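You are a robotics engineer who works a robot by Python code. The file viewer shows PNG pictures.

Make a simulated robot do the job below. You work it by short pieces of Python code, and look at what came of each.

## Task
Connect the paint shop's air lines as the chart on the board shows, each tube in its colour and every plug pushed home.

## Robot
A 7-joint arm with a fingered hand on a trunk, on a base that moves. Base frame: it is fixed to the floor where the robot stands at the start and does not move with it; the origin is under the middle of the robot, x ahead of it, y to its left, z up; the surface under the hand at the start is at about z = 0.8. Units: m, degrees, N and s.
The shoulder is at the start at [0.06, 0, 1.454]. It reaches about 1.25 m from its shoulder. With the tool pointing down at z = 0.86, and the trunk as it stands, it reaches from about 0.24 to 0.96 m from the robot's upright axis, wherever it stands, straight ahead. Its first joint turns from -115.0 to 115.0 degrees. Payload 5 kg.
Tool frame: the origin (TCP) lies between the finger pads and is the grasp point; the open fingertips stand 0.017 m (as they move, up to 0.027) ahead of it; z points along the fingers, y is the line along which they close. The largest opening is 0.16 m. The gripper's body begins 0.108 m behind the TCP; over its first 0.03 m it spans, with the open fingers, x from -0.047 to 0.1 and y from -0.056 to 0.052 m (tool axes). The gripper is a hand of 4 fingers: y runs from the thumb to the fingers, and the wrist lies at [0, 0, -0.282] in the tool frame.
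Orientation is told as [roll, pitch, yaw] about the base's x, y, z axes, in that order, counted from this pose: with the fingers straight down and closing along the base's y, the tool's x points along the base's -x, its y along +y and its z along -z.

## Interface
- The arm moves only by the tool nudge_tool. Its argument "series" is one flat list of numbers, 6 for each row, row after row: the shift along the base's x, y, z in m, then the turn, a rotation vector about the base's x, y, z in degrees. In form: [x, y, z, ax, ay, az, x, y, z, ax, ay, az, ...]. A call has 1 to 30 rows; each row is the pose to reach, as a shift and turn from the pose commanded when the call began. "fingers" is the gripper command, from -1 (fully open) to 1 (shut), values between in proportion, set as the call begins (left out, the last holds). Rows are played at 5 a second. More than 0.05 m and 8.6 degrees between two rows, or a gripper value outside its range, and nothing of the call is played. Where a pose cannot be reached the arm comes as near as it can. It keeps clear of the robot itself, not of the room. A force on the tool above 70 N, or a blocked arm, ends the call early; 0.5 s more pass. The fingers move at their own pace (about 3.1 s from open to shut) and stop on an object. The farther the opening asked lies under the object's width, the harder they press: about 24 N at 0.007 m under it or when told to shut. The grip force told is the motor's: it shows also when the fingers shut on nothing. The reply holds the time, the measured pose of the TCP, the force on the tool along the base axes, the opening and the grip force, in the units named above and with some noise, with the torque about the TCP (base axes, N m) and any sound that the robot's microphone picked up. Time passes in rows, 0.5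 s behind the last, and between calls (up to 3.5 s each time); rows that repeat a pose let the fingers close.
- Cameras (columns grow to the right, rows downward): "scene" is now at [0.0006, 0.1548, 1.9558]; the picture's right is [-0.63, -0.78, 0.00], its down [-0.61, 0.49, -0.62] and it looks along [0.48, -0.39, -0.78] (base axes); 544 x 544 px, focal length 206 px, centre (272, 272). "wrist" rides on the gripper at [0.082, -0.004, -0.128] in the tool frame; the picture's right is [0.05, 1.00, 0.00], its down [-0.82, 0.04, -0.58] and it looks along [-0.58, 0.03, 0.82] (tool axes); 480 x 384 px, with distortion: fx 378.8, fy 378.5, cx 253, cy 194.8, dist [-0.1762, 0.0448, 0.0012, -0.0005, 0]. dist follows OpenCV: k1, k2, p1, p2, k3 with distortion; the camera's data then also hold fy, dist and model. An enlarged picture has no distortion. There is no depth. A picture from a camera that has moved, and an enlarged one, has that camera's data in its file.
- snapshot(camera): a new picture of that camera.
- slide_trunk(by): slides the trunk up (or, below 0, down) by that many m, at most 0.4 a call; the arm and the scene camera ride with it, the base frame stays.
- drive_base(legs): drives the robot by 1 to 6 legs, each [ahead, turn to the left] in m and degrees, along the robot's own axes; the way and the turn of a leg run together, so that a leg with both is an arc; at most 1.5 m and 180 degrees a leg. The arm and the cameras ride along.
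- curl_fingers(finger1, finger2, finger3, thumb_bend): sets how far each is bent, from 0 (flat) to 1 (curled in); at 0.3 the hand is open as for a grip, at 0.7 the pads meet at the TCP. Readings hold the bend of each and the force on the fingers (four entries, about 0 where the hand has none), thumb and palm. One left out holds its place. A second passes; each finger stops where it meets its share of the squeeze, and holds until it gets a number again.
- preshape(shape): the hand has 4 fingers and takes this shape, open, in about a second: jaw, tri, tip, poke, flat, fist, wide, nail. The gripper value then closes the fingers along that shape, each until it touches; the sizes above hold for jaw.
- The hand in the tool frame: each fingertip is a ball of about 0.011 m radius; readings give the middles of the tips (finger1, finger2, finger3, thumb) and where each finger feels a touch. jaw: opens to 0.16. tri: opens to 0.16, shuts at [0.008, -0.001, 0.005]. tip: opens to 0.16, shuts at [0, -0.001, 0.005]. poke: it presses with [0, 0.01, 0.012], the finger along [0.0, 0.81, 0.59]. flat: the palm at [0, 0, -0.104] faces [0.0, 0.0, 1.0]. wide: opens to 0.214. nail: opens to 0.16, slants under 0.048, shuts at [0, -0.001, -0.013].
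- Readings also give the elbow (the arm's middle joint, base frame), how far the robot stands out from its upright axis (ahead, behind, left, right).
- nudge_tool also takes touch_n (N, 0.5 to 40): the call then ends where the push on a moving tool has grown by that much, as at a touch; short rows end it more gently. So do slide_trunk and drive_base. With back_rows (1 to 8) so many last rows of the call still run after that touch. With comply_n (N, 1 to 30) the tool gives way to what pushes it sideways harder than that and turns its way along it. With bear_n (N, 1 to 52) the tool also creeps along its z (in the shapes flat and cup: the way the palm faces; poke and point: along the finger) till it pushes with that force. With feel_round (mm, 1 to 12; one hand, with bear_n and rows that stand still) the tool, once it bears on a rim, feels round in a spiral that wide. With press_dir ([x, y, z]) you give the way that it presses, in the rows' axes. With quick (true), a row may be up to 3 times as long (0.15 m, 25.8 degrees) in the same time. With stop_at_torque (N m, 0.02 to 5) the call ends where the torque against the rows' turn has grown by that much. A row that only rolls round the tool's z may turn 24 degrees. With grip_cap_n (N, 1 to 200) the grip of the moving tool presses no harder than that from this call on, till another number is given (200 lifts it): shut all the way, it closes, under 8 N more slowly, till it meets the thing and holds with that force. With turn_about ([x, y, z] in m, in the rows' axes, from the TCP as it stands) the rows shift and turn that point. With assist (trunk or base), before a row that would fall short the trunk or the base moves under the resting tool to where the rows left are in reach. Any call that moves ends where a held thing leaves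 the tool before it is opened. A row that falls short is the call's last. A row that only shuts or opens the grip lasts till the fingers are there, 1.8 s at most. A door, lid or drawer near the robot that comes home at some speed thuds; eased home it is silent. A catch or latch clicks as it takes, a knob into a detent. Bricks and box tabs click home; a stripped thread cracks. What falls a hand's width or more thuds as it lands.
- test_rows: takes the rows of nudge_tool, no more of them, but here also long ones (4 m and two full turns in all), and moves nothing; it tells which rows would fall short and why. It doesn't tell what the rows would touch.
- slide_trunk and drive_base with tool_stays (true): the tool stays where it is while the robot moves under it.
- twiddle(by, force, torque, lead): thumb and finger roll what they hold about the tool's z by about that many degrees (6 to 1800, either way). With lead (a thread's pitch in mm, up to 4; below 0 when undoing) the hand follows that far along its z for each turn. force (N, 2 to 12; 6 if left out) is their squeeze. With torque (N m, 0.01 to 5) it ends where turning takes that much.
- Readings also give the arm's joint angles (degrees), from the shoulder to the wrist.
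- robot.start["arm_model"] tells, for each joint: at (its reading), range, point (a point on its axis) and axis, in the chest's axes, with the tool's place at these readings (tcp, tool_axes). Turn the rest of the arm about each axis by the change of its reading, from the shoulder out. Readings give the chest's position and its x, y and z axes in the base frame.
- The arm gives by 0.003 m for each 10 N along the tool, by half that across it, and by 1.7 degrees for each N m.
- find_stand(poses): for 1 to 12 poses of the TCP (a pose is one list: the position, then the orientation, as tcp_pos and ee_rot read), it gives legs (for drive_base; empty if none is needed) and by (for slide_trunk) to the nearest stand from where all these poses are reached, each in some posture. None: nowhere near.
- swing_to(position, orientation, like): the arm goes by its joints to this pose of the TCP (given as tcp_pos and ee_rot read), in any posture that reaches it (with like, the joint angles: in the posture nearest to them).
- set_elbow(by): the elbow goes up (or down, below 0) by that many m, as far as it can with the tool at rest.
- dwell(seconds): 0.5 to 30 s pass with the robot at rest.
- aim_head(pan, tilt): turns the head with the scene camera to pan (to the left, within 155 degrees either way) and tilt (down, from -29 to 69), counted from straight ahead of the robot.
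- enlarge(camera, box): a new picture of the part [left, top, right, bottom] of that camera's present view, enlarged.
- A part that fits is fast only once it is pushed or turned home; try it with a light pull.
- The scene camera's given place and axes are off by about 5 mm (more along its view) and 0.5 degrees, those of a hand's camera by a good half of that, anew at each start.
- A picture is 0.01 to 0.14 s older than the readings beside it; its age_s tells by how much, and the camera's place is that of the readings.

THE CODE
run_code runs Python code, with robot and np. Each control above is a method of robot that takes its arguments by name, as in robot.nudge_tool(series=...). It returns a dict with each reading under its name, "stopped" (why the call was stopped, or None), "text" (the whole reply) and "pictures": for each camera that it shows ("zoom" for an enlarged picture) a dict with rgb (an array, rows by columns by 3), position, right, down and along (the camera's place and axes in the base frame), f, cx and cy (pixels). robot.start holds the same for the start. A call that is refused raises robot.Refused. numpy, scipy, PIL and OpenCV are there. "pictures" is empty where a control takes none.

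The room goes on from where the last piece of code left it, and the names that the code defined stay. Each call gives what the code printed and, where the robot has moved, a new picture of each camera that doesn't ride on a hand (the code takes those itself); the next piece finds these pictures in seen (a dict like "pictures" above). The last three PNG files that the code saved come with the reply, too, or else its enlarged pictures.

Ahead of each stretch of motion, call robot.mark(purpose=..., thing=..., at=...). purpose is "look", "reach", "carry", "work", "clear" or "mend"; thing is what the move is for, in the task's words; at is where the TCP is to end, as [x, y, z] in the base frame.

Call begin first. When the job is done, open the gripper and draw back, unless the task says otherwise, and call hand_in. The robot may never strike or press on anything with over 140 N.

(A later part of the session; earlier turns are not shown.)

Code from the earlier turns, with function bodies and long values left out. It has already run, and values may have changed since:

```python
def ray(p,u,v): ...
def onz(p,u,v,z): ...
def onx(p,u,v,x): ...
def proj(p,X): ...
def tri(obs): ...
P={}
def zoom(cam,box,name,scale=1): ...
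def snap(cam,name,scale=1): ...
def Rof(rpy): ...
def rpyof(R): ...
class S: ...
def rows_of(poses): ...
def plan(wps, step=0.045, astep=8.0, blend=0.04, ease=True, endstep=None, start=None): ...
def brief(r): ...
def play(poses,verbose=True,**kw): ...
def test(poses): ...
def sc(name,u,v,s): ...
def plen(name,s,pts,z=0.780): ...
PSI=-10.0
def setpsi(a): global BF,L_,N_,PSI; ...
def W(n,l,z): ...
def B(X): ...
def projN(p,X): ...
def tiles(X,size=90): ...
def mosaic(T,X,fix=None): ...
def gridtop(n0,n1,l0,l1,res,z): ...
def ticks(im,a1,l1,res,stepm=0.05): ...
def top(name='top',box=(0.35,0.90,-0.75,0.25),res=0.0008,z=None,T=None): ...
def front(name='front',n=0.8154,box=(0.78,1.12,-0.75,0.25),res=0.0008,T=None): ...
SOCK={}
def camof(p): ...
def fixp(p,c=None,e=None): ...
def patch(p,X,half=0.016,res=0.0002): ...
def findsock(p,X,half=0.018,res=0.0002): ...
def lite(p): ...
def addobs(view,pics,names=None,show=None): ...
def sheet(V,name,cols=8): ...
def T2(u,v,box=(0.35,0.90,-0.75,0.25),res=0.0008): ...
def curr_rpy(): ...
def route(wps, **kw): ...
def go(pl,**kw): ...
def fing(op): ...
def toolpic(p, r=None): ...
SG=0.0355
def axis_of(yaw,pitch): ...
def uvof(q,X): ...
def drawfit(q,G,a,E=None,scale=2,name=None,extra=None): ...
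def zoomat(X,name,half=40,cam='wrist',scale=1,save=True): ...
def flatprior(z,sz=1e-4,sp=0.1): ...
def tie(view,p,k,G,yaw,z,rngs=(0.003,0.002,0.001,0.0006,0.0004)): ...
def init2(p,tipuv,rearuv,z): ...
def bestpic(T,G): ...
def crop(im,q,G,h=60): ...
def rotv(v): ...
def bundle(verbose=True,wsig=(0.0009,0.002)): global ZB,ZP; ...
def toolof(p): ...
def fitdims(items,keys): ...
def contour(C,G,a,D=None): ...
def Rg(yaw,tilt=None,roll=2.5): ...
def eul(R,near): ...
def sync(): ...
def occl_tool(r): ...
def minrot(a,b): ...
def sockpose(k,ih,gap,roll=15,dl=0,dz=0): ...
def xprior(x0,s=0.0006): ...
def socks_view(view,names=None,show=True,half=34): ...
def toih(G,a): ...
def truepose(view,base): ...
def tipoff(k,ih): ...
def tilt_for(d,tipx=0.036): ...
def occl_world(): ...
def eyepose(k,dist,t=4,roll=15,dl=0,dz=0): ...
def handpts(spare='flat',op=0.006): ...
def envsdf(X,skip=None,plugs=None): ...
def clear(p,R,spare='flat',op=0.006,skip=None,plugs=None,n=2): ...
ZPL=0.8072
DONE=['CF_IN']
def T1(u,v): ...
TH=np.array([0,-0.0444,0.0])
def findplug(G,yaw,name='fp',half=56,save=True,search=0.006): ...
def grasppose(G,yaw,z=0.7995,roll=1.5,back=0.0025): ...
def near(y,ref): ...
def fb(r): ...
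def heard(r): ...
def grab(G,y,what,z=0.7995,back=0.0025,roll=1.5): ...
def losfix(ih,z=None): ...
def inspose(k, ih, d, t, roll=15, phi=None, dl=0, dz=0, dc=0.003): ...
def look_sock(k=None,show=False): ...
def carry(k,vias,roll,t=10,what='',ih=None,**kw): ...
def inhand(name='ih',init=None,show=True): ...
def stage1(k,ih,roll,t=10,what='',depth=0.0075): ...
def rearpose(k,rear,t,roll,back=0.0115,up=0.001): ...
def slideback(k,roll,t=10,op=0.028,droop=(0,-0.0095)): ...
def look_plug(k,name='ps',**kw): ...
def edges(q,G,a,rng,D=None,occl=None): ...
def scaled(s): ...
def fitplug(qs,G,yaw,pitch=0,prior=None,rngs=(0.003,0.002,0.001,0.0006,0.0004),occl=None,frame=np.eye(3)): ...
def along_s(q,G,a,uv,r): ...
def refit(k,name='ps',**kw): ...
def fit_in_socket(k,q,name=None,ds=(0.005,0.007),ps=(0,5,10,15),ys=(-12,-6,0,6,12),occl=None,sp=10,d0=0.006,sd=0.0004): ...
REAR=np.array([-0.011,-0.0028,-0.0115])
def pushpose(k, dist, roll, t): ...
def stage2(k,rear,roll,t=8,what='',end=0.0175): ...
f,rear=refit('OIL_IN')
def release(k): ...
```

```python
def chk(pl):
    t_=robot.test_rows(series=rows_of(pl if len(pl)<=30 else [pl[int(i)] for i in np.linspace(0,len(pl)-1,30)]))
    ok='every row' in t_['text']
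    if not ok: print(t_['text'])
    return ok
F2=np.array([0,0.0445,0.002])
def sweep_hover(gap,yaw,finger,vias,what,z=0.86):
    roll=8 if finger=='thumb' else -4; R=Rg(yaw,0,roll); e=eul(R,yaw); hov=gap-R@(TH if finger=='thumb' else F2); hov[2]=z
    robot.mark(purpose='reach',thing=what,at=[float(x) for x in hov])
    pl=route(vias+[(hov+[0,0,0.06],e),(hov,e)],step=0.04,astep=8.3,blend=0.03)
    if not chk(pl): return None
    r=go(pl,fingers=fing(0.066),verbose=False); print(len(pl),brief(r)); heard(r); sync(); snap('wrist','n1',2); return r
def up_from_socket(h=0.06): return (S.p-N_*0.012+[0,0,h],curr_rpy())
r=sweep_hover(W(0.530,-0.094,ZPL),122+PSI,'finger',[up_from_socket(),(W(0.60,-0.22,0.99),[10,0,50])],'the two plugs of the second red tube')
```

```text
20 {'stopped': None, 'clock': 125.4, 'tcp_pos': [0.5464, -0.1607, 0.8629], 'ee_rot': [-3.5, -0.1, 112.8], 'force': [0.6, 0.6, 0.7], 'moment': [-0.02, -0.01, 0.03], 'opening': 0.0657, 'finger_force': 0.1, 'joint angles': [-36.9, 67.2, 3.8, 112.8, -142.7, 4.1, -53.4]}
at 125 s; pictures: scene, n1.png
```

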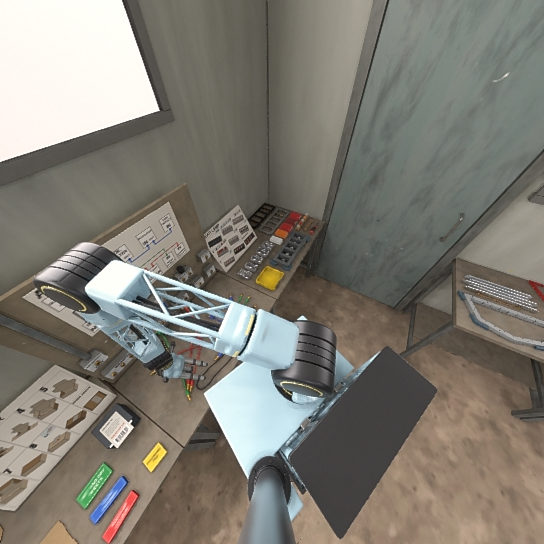

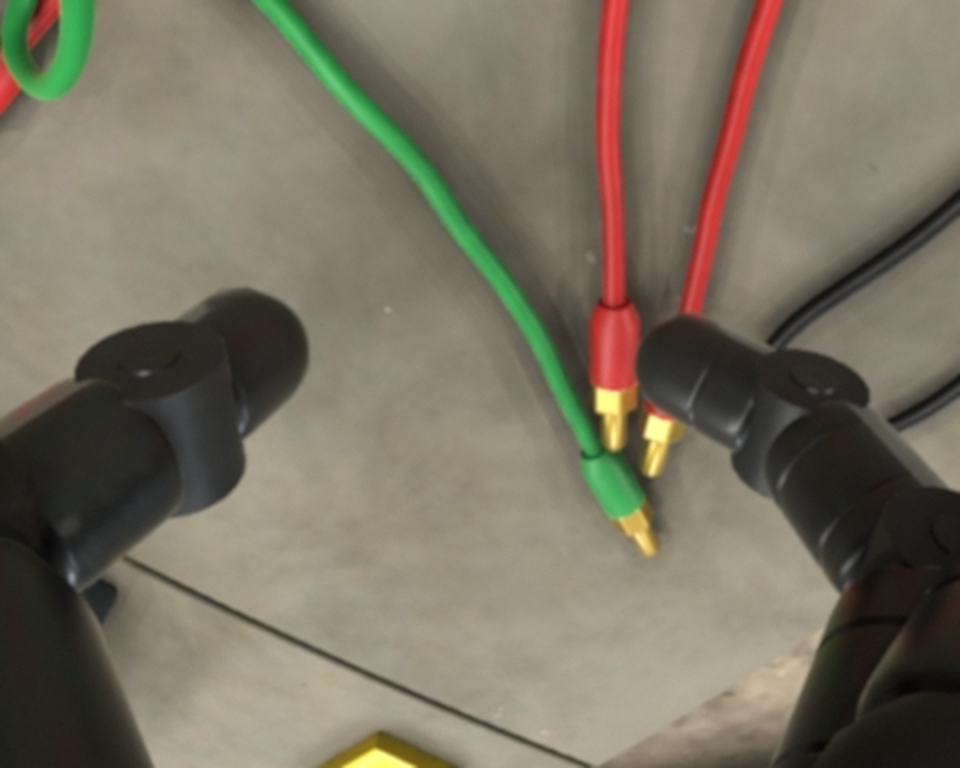

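```python
def sweep(uv,finger,dist,what,ang=0,zt=0.806):
    base=sync(); gap=onz(fixp(base),uv[0]/2,uv[1]/2,zt); e=curr_rpy(); R=S.R
    lat=axis_of(e[2]+90+ang,0)*(1 if finger=='thumb' else -1)
    p0=gap-R@(TH if finger=='thumb' else F2); p0[2]=0.8205 if finger=='thumb' else 0.8192
    robot.mark(purpose='work',thing=what,at=[float(x) for x in p0+lat*dist])
    pl=route([(p0+[0,0,0.022],e),(p0,e),(p0+lat*dist,e)],step=0.012,blend=0.003)
    r=go(pl,verbose=False); print(B(gap),fb(r)); heard(r); return r
def to_hover(G,y,what,vias=None,z=0.838,**kw):
    y=near(y,vias[-1][1][2] if vias else curr_rpy()[2]); p,e=grasppose(G,y,z)
    robot.mark(purpose='reach',thing=what,at=[float(x) for x in grasppose(G,y)[0]])
    if vias is None: pl=route([(S.p+[0,0,0.018],curr_rpy()),(p,e)],step=0.013,astep=5,blend=0.006)
    else: pl=route(vias+[(p+[0,0,0.06],e),(p,e)],**dict(dict(step=0.04,astep=8.3,blend=0.03),**kw))
    if not chk(pl): return None
    r=go(pl,fingers=fing(0.025),verbose=False); print(len(pl),brief(r)); heard(r); sync(); snap('wrist','n1',2); return r
r=sweep((660,258),'finger',0.052,'parting the two plugs of the second red tube')
G=W(0.5035,-0.0675,ZPL); y=120+PSI
r=to_hover(G,y,'first plug of the second red tube')
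G,y,s=findplug(G,y,search=0.008)
```

```text
[ 0.5308 -0.092   0.806 ] {'stopped': None, 'tcp_pos': [0.5951, -0.1402, 0.8217], 'force': [0.4, 0.0, 0.6], 'opening': 0.0658, 'finger_force': 0.0, 'finger forces': [0.0, 0.0, 0.0, 0.0, 0.1, 0.0], 'bend': [0.01, 0.54, 0.02, 0.5], 'touch': None}
12 {'stopped': None, 'clock': 130.6, 'tcp_pos': [0.4822, -0.1524, 0.8413], 'ee_rot': [1.4, 0.0, 110.4], 'force': [0.0, 0.5, -0.1], 'moment': [0.01, 0.02, 0.03], 'opening': 0.0246, 'finger_force': 0.1, 'joint angles': [-39.6, 69.6, 3.8, 115.9, -137.7, 5.5, -53.3]}
plug [ 0.5104 -0.058   0.8073] yaw 119.4 pitch -0.9 inl 0.98 score 56
at 131 s; pictures: scene, n1.png, fp.png
```

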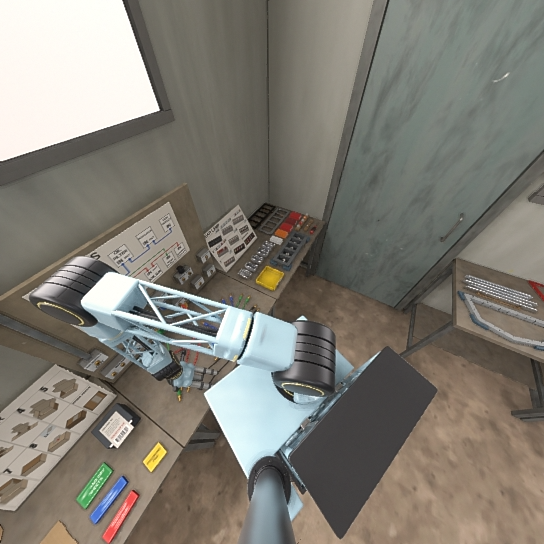

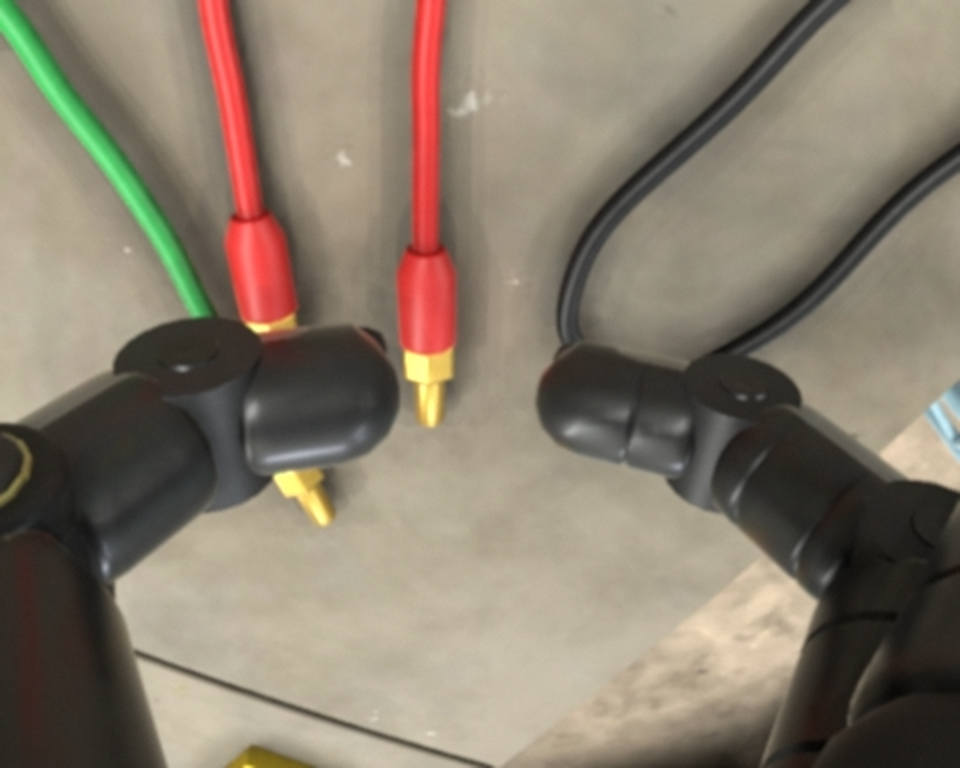

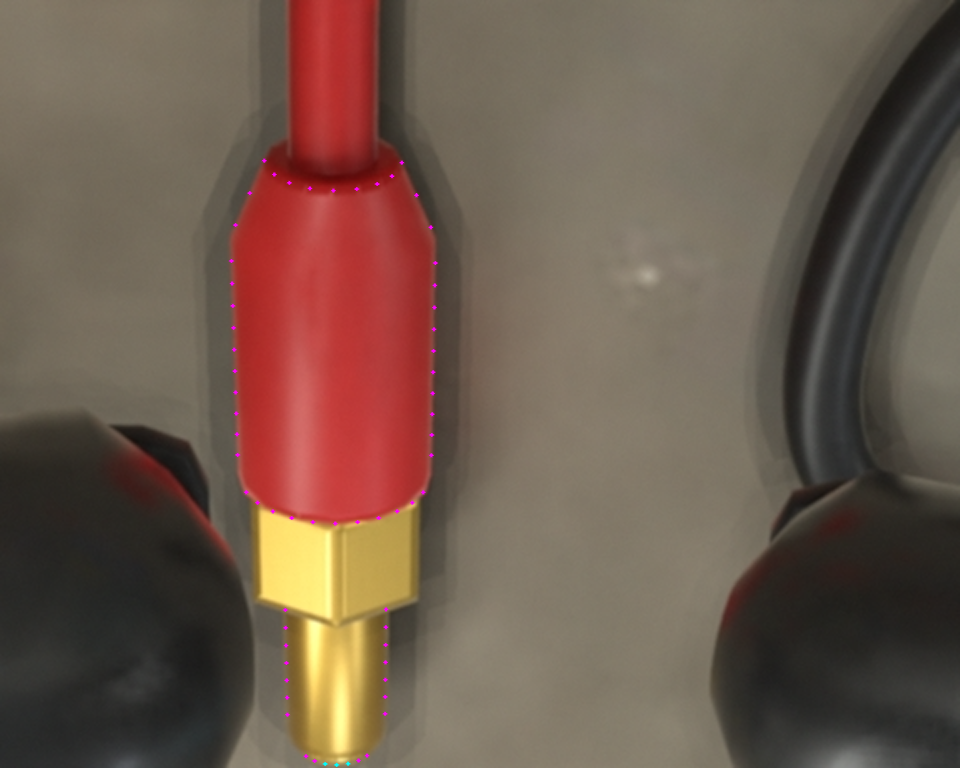

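```python
def plug_in_tool(G,y):
    base=sync(); G,y,s=findplug(G,y,search=0.002,half=64); g=S.R.T@(G-S.p); print('plug in tool',(g*1000).round(1)); return G,y,g
y=near(y,curr_rpy()[2]); p,e=grasppose(G,y,0.800,roll=-2.5); R=Rof(e)
robot.mark(purpose='reach',thing='first plug of the second red tube',at=[float(x) for x in p+[0,0,0.003]])
pl=route([(p+[0,0,0.022],e),(p+[0,0,0.010],e)],step=0.008,blend=0.004)+[(p+[0,0,z],R) for z in(0.008,0.006,0.0045,0.003,0.0015,0.0)]
r=go(pl,touch_n=7,fingers=fing(0.020),verbose=False); print(fb(r))
G,y,g=plug_in_tool(G,y); snap('wrist','n1',2);
```

```text
{'stopped': "stopped in row 11: the force on the tool changed by as much as was asked; the commanded pose now lies on the row's line, as far along as the tool got", 'tcp_pos': [0.4934, -0.1451, 0.8081], 'force': [0.2, 0.2, 2.9], 'opening': 0.0197, 'finger_force': 0.1, 'finger forces': [0.0, 0.1, 0.0, 0.0, 2.6, 0.0], 'bend': [0.01, 0.71, 0.02, 0.56], 'touch': [None, None, None, [0.0, -0.0351, -0.0039]]}
plug [ 0.5146 -0.0566  0.8071] yaw 118.6 pitch -0.8 inl 0.98 score 54
plug in tool [-2.9 -4.8 -1.2]
at 134 s; pictures: scene, fp.png, n1.png
```

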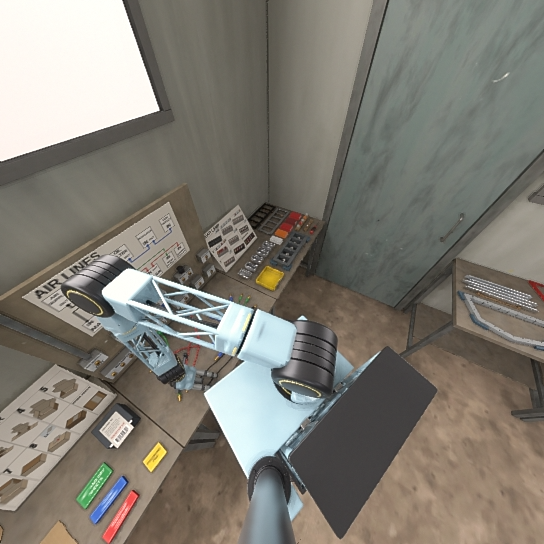

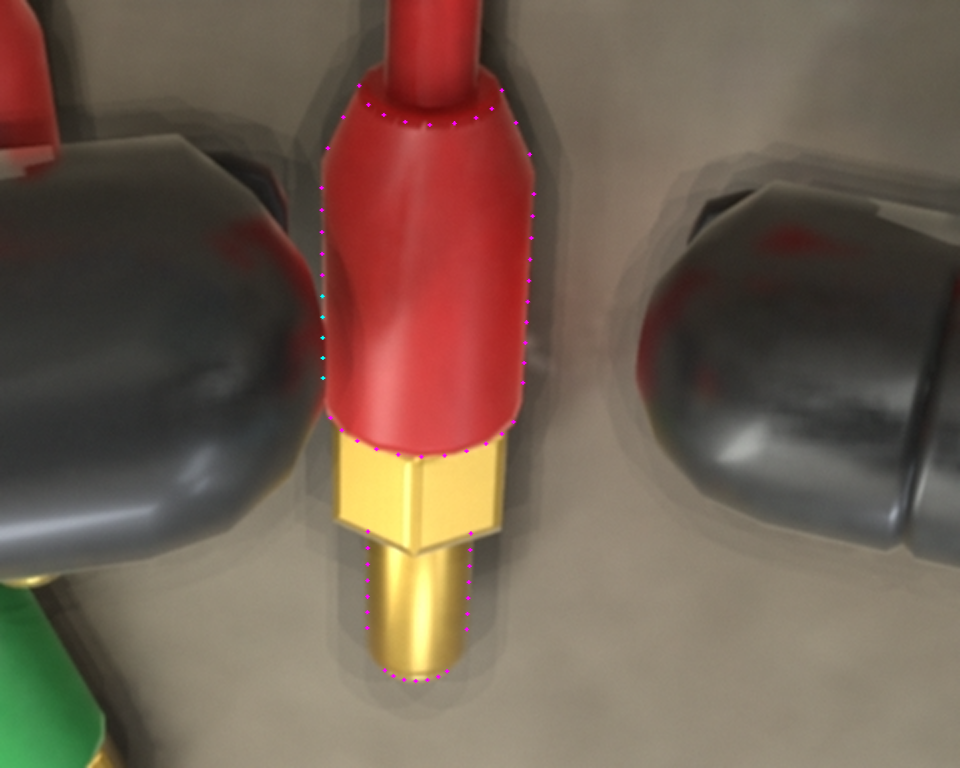

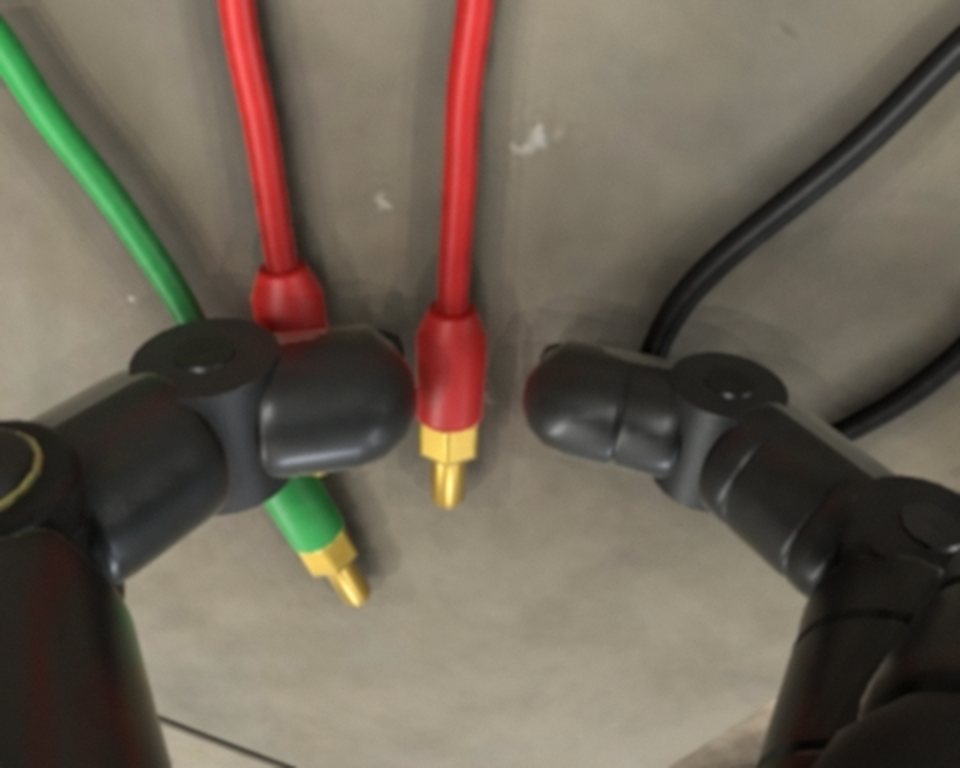

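```python
lat=axis_of(y+90,0); p0=S.p.copy(); R=S.R
pl=[(p0+lat*a_+[0,0,z],R) for a_,z in ((0.002,0.001),(0.007,0.001),(0.012,0.001),(0.016,0.0005),(0.014,-0.002),(0.012,-0.004),(0.012,-0.0055),(0.012,-0.007),(0.012,-0.008))]
r=play(pl,touch_n=8,verbose=False); print(fb(r))
G,y,g=plug_in_tool(G+lat*0.012,y); snap('wrist','n1',2);
```

```text
{'stopped': "stopped in row 8: the force on the tool changed by as much as was asked; the commanded pose now lies on the row's line, as far along as the tool got", 'tcp_pos': [0.4814, -0.1499, 0.8053], 'force': [-0.5, -0.6, 2.6], 'opening': 0.0198, 'finger_force': 0.0, 'finger forces': [0.0, 0.0, 0.1, 0.0, 2.3, 0.1], 'bend': [0.01, 0.71, 0.02, 0.56], 'touch': [None, None, None, [-0.0006, -0.0479, -0.007]]}
plug [ 0.5041 -0.0606  0.8073] yaw 121.4 pitch -0.5 inl 0.96 score 51
plug in tool [-3.  -5.8 -2.5]
at 137 s; pictures: scene, fp.png, n1.png
```

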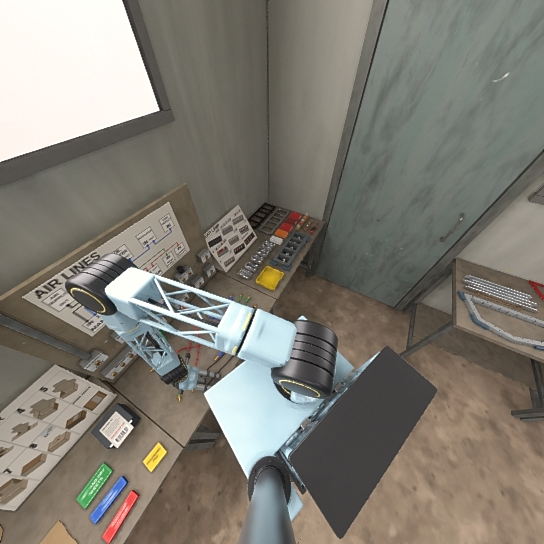

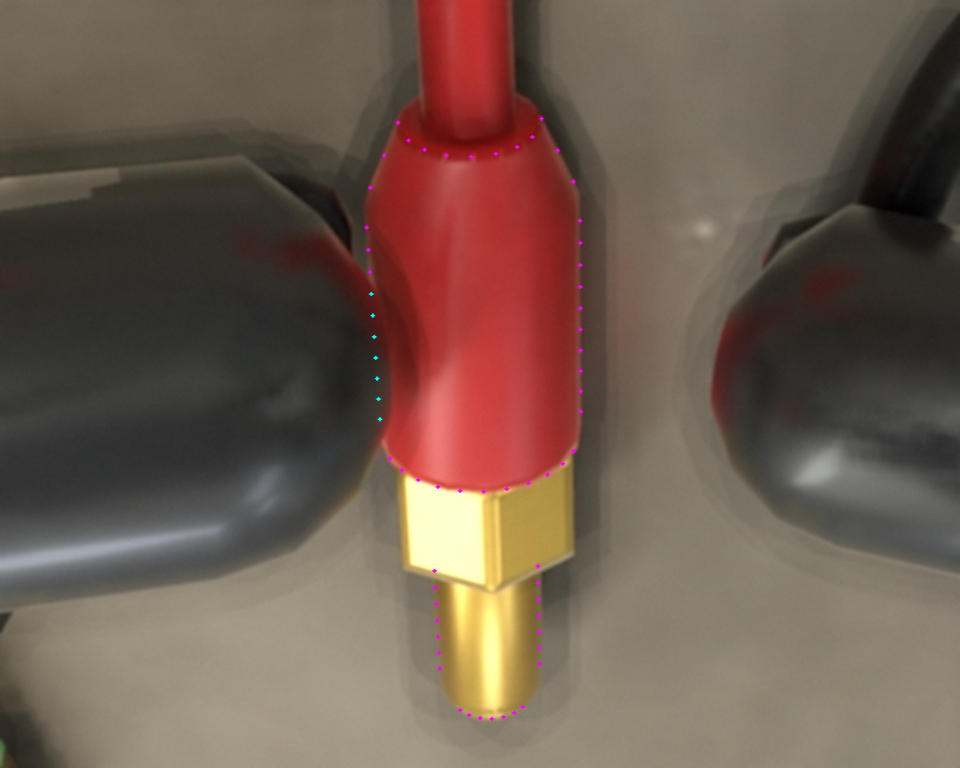

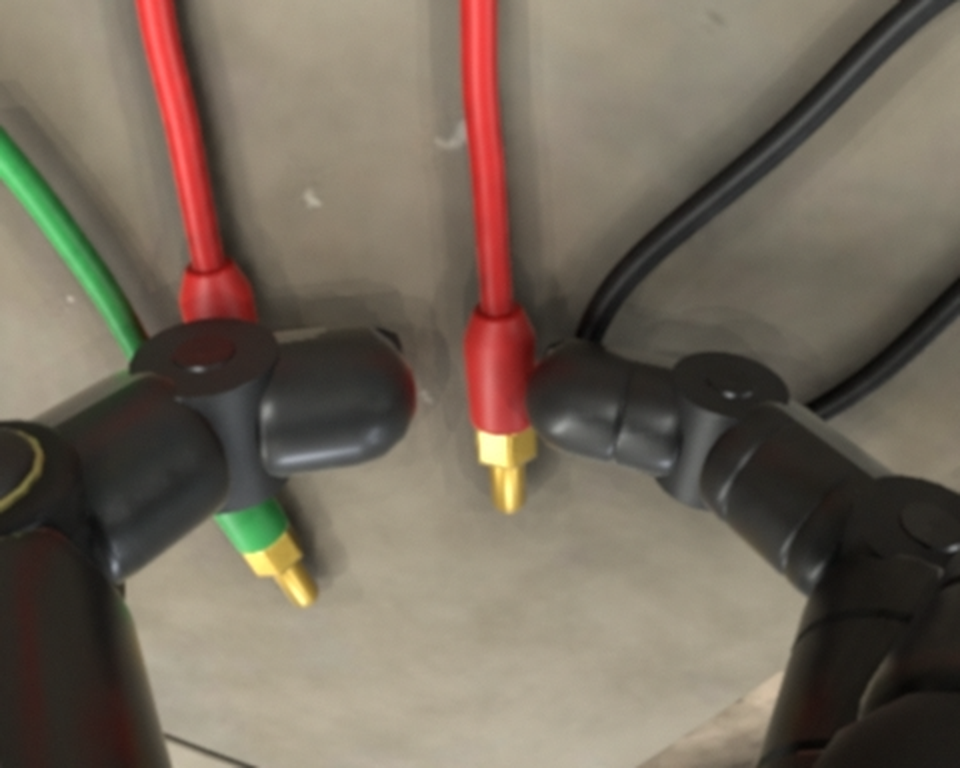

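```python
G,y,g=plug_in_tool(G+lat*0.009,y)
p0=S.p+S.R@np.array([g[0]+0.0025,g[1]+0.0022,0]); p0[2]=S.p[2]-0.003
r=play([(S.p*0.4+p0*0.6+[0,0,0.001],S.R),(p0,S.R)],verbose=False); print(fb(r))
r=play([(S.p,S.R)],fingers=1,verbose=False); print(fb(r))
robot.mark(purpose='carry',thing='second red tube, drawn out from under the first',at=[float(x) for x in W(0.56,-0.42,1.36)])
r=play([(S.p+[0,0,z],S.R) for z in (0.004,0.012,0.024,0.04,0.055,0.065)],verbose=False); print(fb(r))
ih=inhand('ih')
```

```text
plug [ 0.4949 -0.0672  0.8073] yaw 124.9 pitch -0.5 inl 0.96 score 49
plug in tool [-1.7  5.3 -2.9]
{'stopped': None, 'tcp_pos': [0.4738, -0.1525, 0.8028], 'force': [2.4, 0.7, 3.6], 'opening': 0.0196, 'finger_force': 0.0, 'finger forces': [0.0, 0.1, 0.0, 0.0, 0.9, 0.0], 'bend': [0.01, 0.72, 0.02, 0.55], 'touch': [None, None, None, [-0.0009, -0.0529, -0.0081]]}
{'stopped': None, 'tcp_pos': [0.472, -0.1524, 0.8028], 'force': [-2.3, 0.0, 6.5], 'opening': 0.0064, 'finger_force': 17.9, 'finger forces': [2.5, 11.8, 2.5, 0.1, 12.1, 0.0], 'bend': [0.09, 0.73, 0.09, 0.6], 'touch': [[0.0304, 0.1167, 0.0007], [-0.0008, 0.0067, -0.0033], [-0.0298, 0.117, 0.0001], [0.0018, -0.0071, -0.0034]]}
{'stopped': None, 'tcp_pos': [0.472, -0.1532, 0.8668], 'force': [0.8, 0.6, -0.2], 'opening': 0.0046, 'finger_force': 23.6, 'finger forces': [0.1, 19.3, 0.0, 0.1, 19.4, 0.0], 'bend': [0.24, 0.73, 0.27, 0.6], 'touch': [None, [-0.0002, 0.006, -0.0015], None, [0.0003, -0.0072, -0.0013]]}
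in hand G [-1.7 -1.  -3.5] yaw -0.1 pitch 0.1 inl 0.97 score 34
at 141 s; pictures: scene, fp.png, ih.png
```

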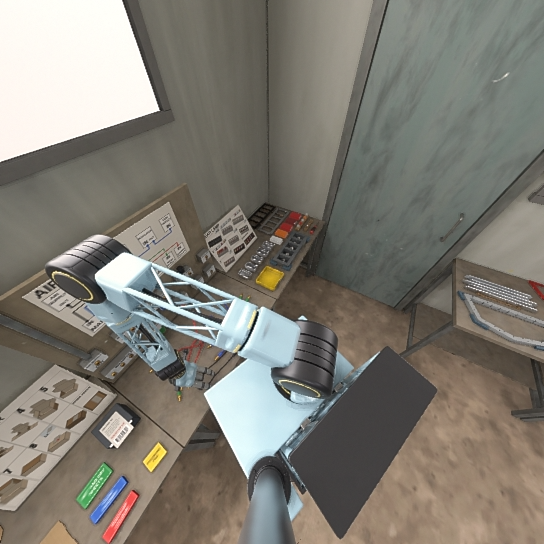

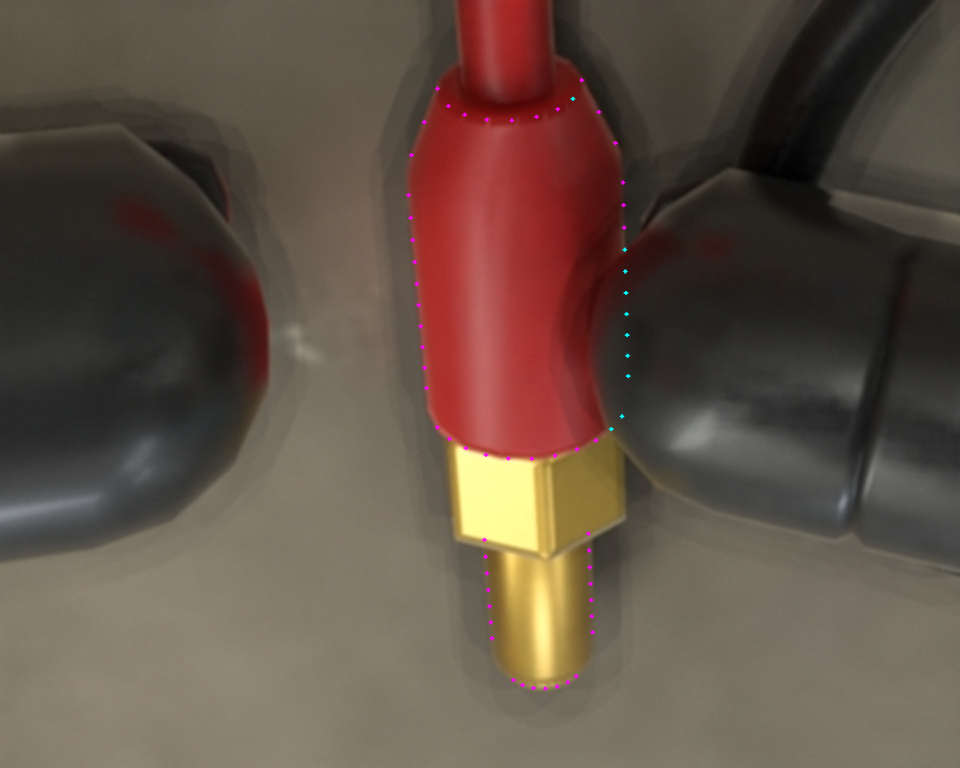

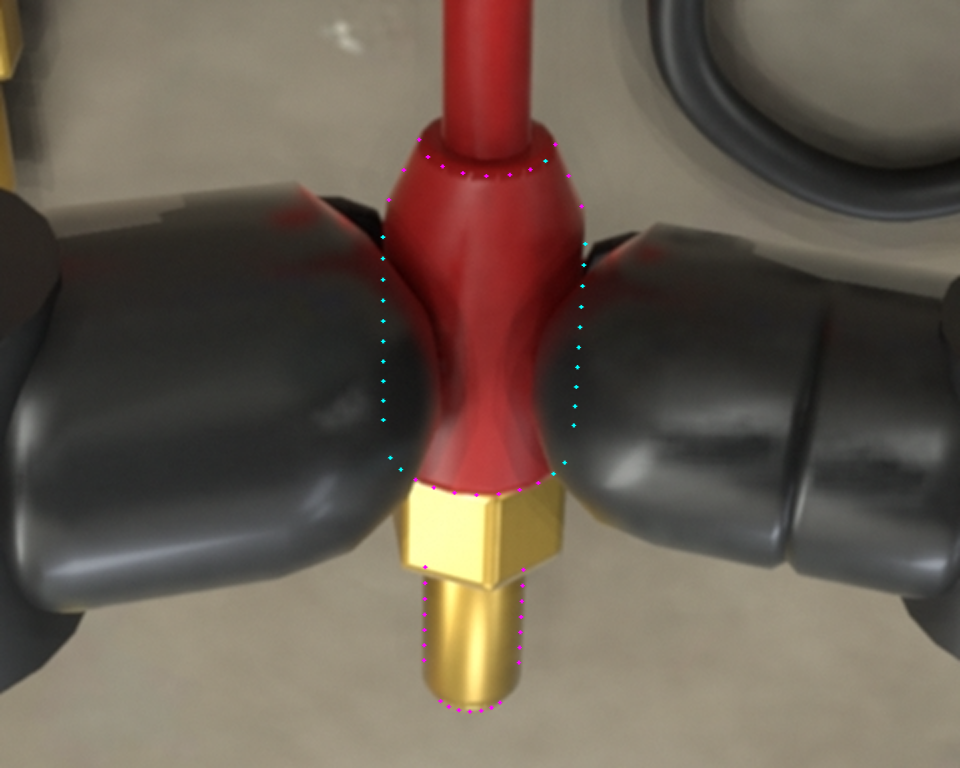

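```python
sync()
pl=route([(W(0.49,-0.15,0.93),[0,0,85]),(W(0.52,-0.40,1.02),[0,0,10]),(W(0.56,-0.52,1.16),[0,0,PSI]),(W(0.56,-0.47,1.35),[0,0,PSI])],step=0.035,astep=8,blend=0.05)
if chk(pl):
    r=go(pl,verbose=False); print(len(pl),fb(r)); heard(r); top('top1'); snap('wrist','n1',2); zoom('scene',[140,230,290,380],'t1',1.7)
```

```text
25 {'stopped': None, 'tcp_pos': [0.4743, -0.5569, 1.3511], 'force': [0.0, 0.1, -1.1], 'opening': 0.0042, 'finger_force': 23.8, 'finger forces': [0.0, 19.4, 0.1, 0.1, 19.5, 0.0], 'bend': [0.25, 0.73, 0.27, 0.6], 'touch': [None, [0.0001, 0.0059, -0.0017], None, [0.0006, -0.0077, -0.002]]}
at 147 s; pictures: scene, top1.png, n1.png, t1.png
```

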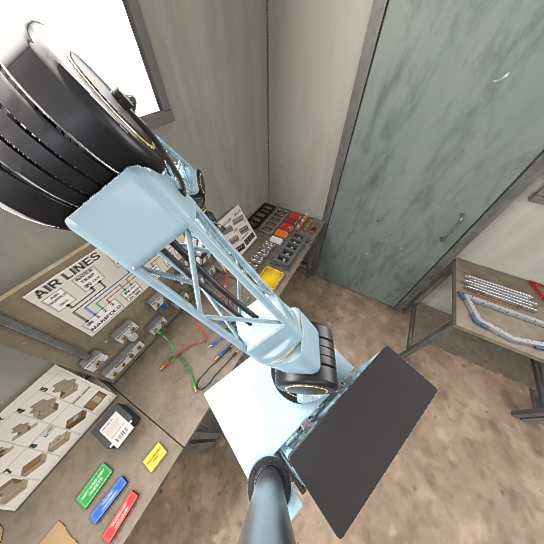

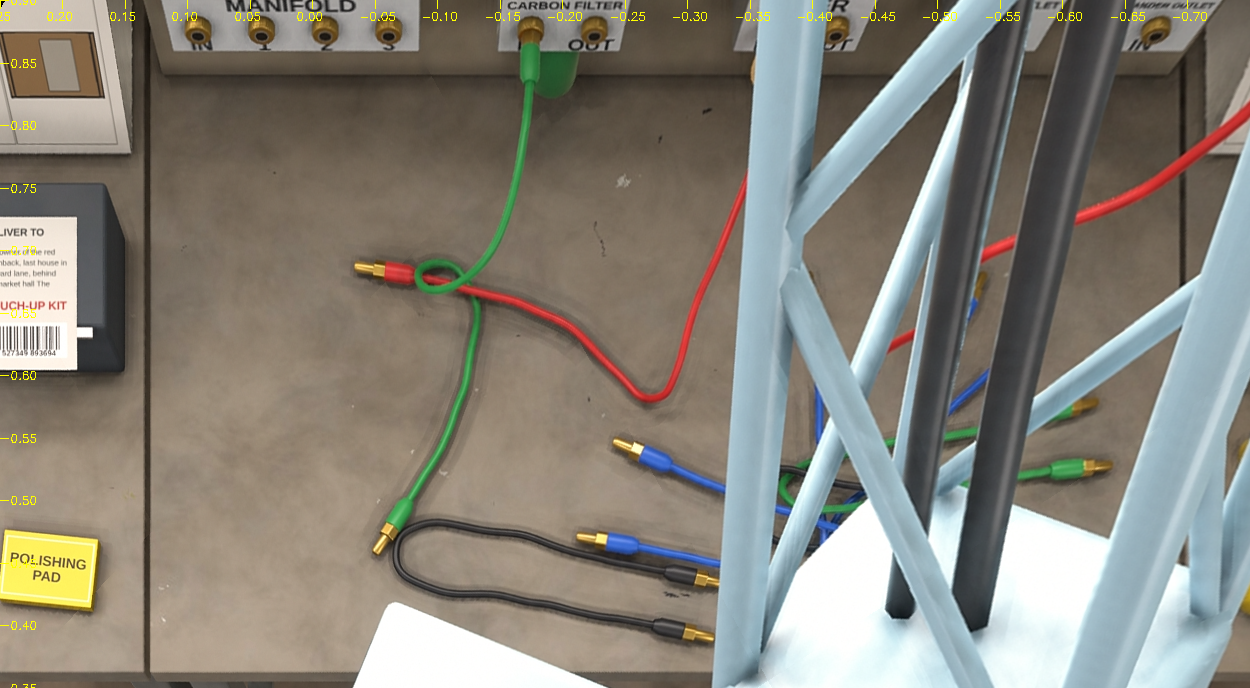

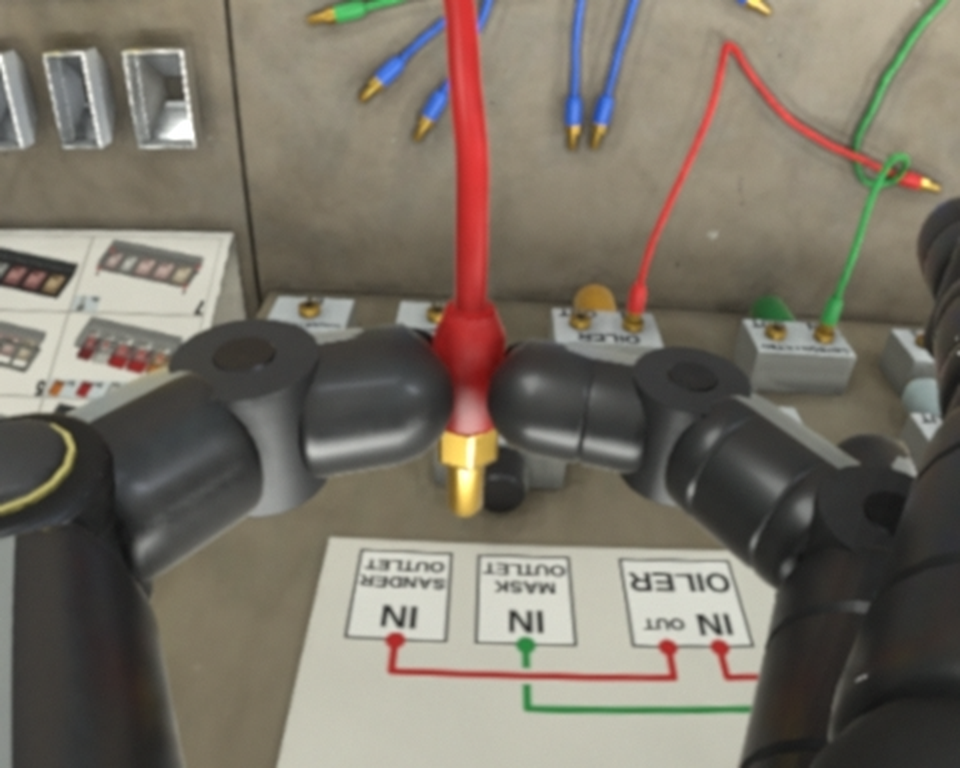

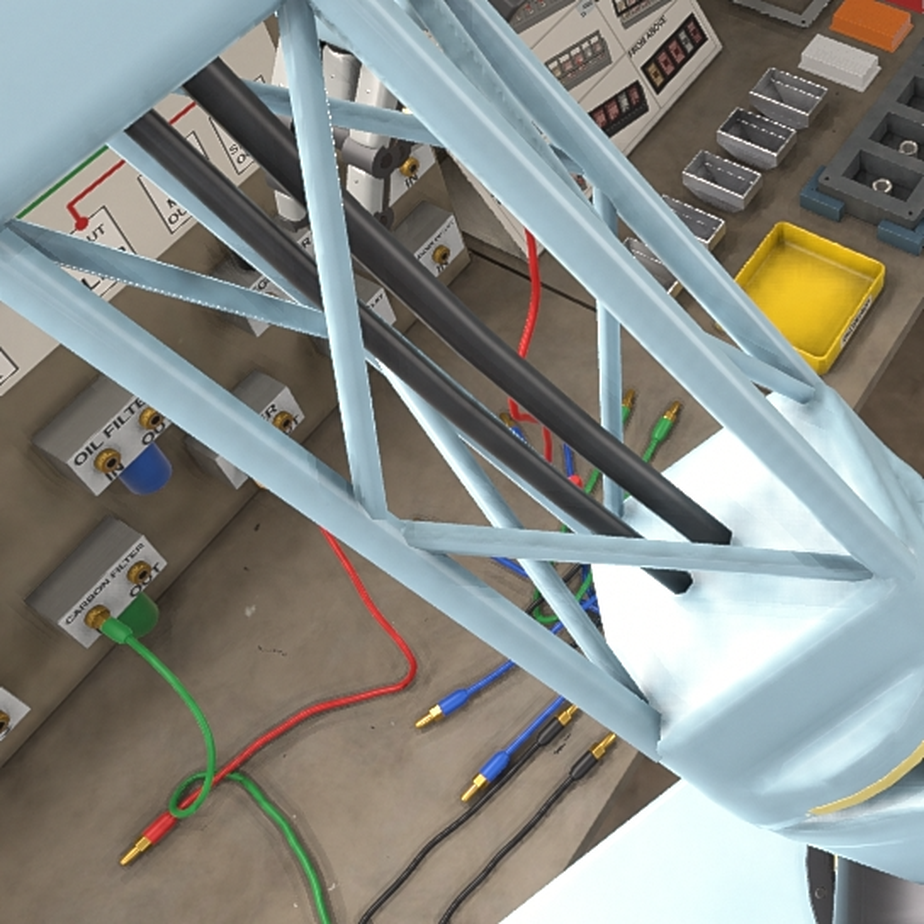

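```python
q=fixp(P['t1'])
for uv in [(530,232),(522,350),(513,412),(545,425),(548,460),(577,480)]:
    o,d=ray(q,uv[0]/1.7,uv[1]/1.7); print(uv,[B(o+d*(z-o[2])/d[2]).round(3) for z in(1.25,1.15,1.05,0.95,0.88)])
zoom('scene',[205,280,255,330],'t2',1.7)
zoom('wrist',[160,0,320,128],'n2',2)
```

```text
(530, 232) [array([ 0.517, -0.491,  1.25 ]), array([ 0.582, -0.55 ,  1.15 ]), array([ 0.648, -0.609,  1.05 ]), array([ 0.713, -0.668,  0.95 ]), array([ 0.759, -0.709,  0.88 ])]
(522, 350) [array([ 0.459, -0.406,  1.25 ]), array([ 0.516, -0.453,  1.15 ]), array([ 0.574, -0.499,  1.05 ]), array([ 0.631, -0.546,  0.95 ]), array([ 0.671, -0.578,  0.88 ])]
(513, 412) [array([ 0.435, -0.364,  1.25 ]), array([ 0.489, -0.405,  1.15 ]), array([ 0.542, -0.446,  1.05 ]), array([ 0.596, -0.486,  0.95 ]), array([ 0.634, -0.515,  0.88 ])]
(545, 425) [array([ 0.411, -0.367,  1.25 ]), array([ 0.461, -0.408,  1.15 ]), array([ 0.512, -0.449,  1.05 ]), array([ 0.562, -0.489,  0.95 ]), array([ 0.597, -0.518,  0.88 ])]
(548, 460) [array([ 0.394, -0.347,  1.25 ]), array([ 0.442, -0.385,  1.15 ]), array([ 0.49 , -0.423,  1.05 ]), array([ 0.538, -0.461,  0.95 ]), array([ 0.572, -0.488,  0.88 ])]
(577, 480) [array([ 0.37 , -0.344,  1.25 ]), array([ 0.414, -0.382,  1.15 ]), array([ 0.459, -0.42 ,  1.05 ]), array([ 0.504, -0.458,  0.95 ]), array([ 0.535, -0.484,  0.88 ])]
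at 151 s; pictures: t2.png, n2.png
```

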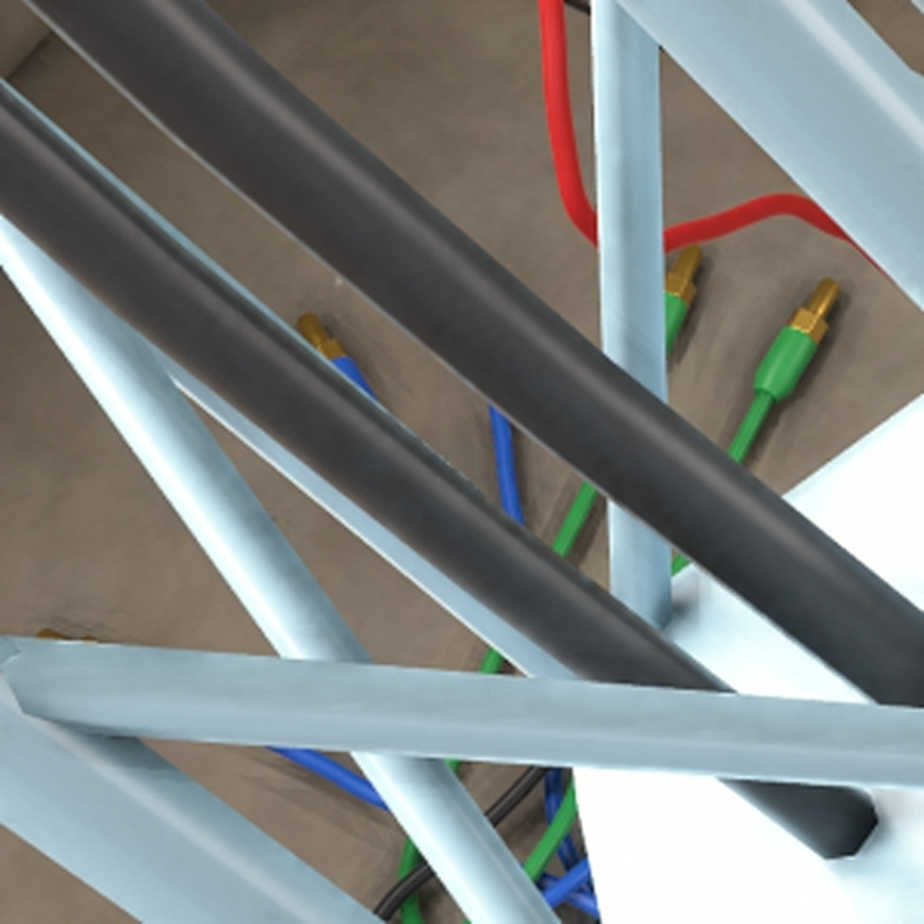

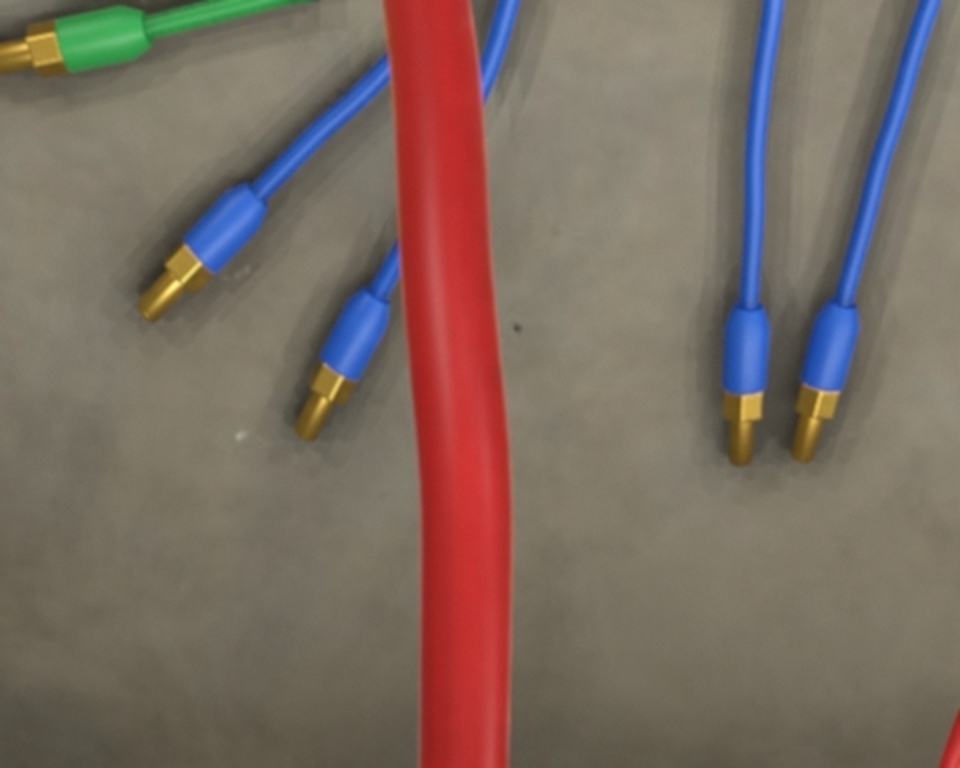

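```python
sync()
robot.mark(purpose='carry',thing='second red tube: lower plug onto the bench, held plug to OILER OUT',at=[float(x) for x in inspose('OIL_OUT',ih,-0.011,10,26)[0]])
p1=W(0.625,-0.15,1.30)
pl=route([(p1,[0,0,PSI])],step=np.linalg.norm(p1-S.p)/12.95,ease=False)
r=go(pl,verbose=False); print(len(pl),fb(r))
r=carry('OIL_OUT',[(W(0.625,-0.15,1.235),[0,0,PSI]),(W(0.63,-0.22,1.12),[3,0,PSI]),(W(0.645,-0.37,0.99),[15,-5,PSI-2])],26,what='red plug to OILER OUT',ih=ih,step=0.028)
def at_socket(k,roll,t=10):
    global ih
    look_sock(); ih=inhand('ih',init=ih,show=False); tipoff(k,ih); snap('wrist','n1',2); print(clear(*inspose(k,ih,0.008,t,roll),'bent'))
if r: at_socket('OIL_OUT',26); top('top1')
```

```text
13 {'stopped': None, 'tcp_pos': [0.5886, -0.2496, 1.3031], 'force': [0.8, -0.7, -0.2], 'opening': 0.0041, 'finger_force': 24.0, 'finger forces': [0.1, 19.5, 0.0, 0.0, 19.9, 0.0], 'bend': [0.27, 0.73, 0.27, 0.6], 'touch': [None, [0.0012, 0.0051, -0.0018], None, [-0.0002, -0.0072, -0.0021]]}
21 {'stopped': None, 'clock': 162.8, 'tcp_pos': [0.6735, -0.497, 0.9041], 'ee_rot': [26.8, -9.0, -14.0], 'force': [0.9, 0.0, -0.7], 'moment': [0.0, -0.03, 0.02], 'opening': 0.0041, 'finger_force': 24.5, 'joint angles': [-14.5, 73.9, -20.2, 87.8, -102.3, -48.6, 10.5]}
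w015 ['OIL_OUT'] [-0.1 -0.4 -0.3]
in hand G [-0.9 -0.7 -3.7] yaw -0.3 pitch 1.0 inl 0.79 score 28
tip from mouth (n,l,z) mm [-12.7   1.6  -2.6] plug yaw -5.2 pitch 9.7
bossREG_IN 3 bossREG_OUT 5
at 164 s; pictures: scene, n1.png, top1.png
```

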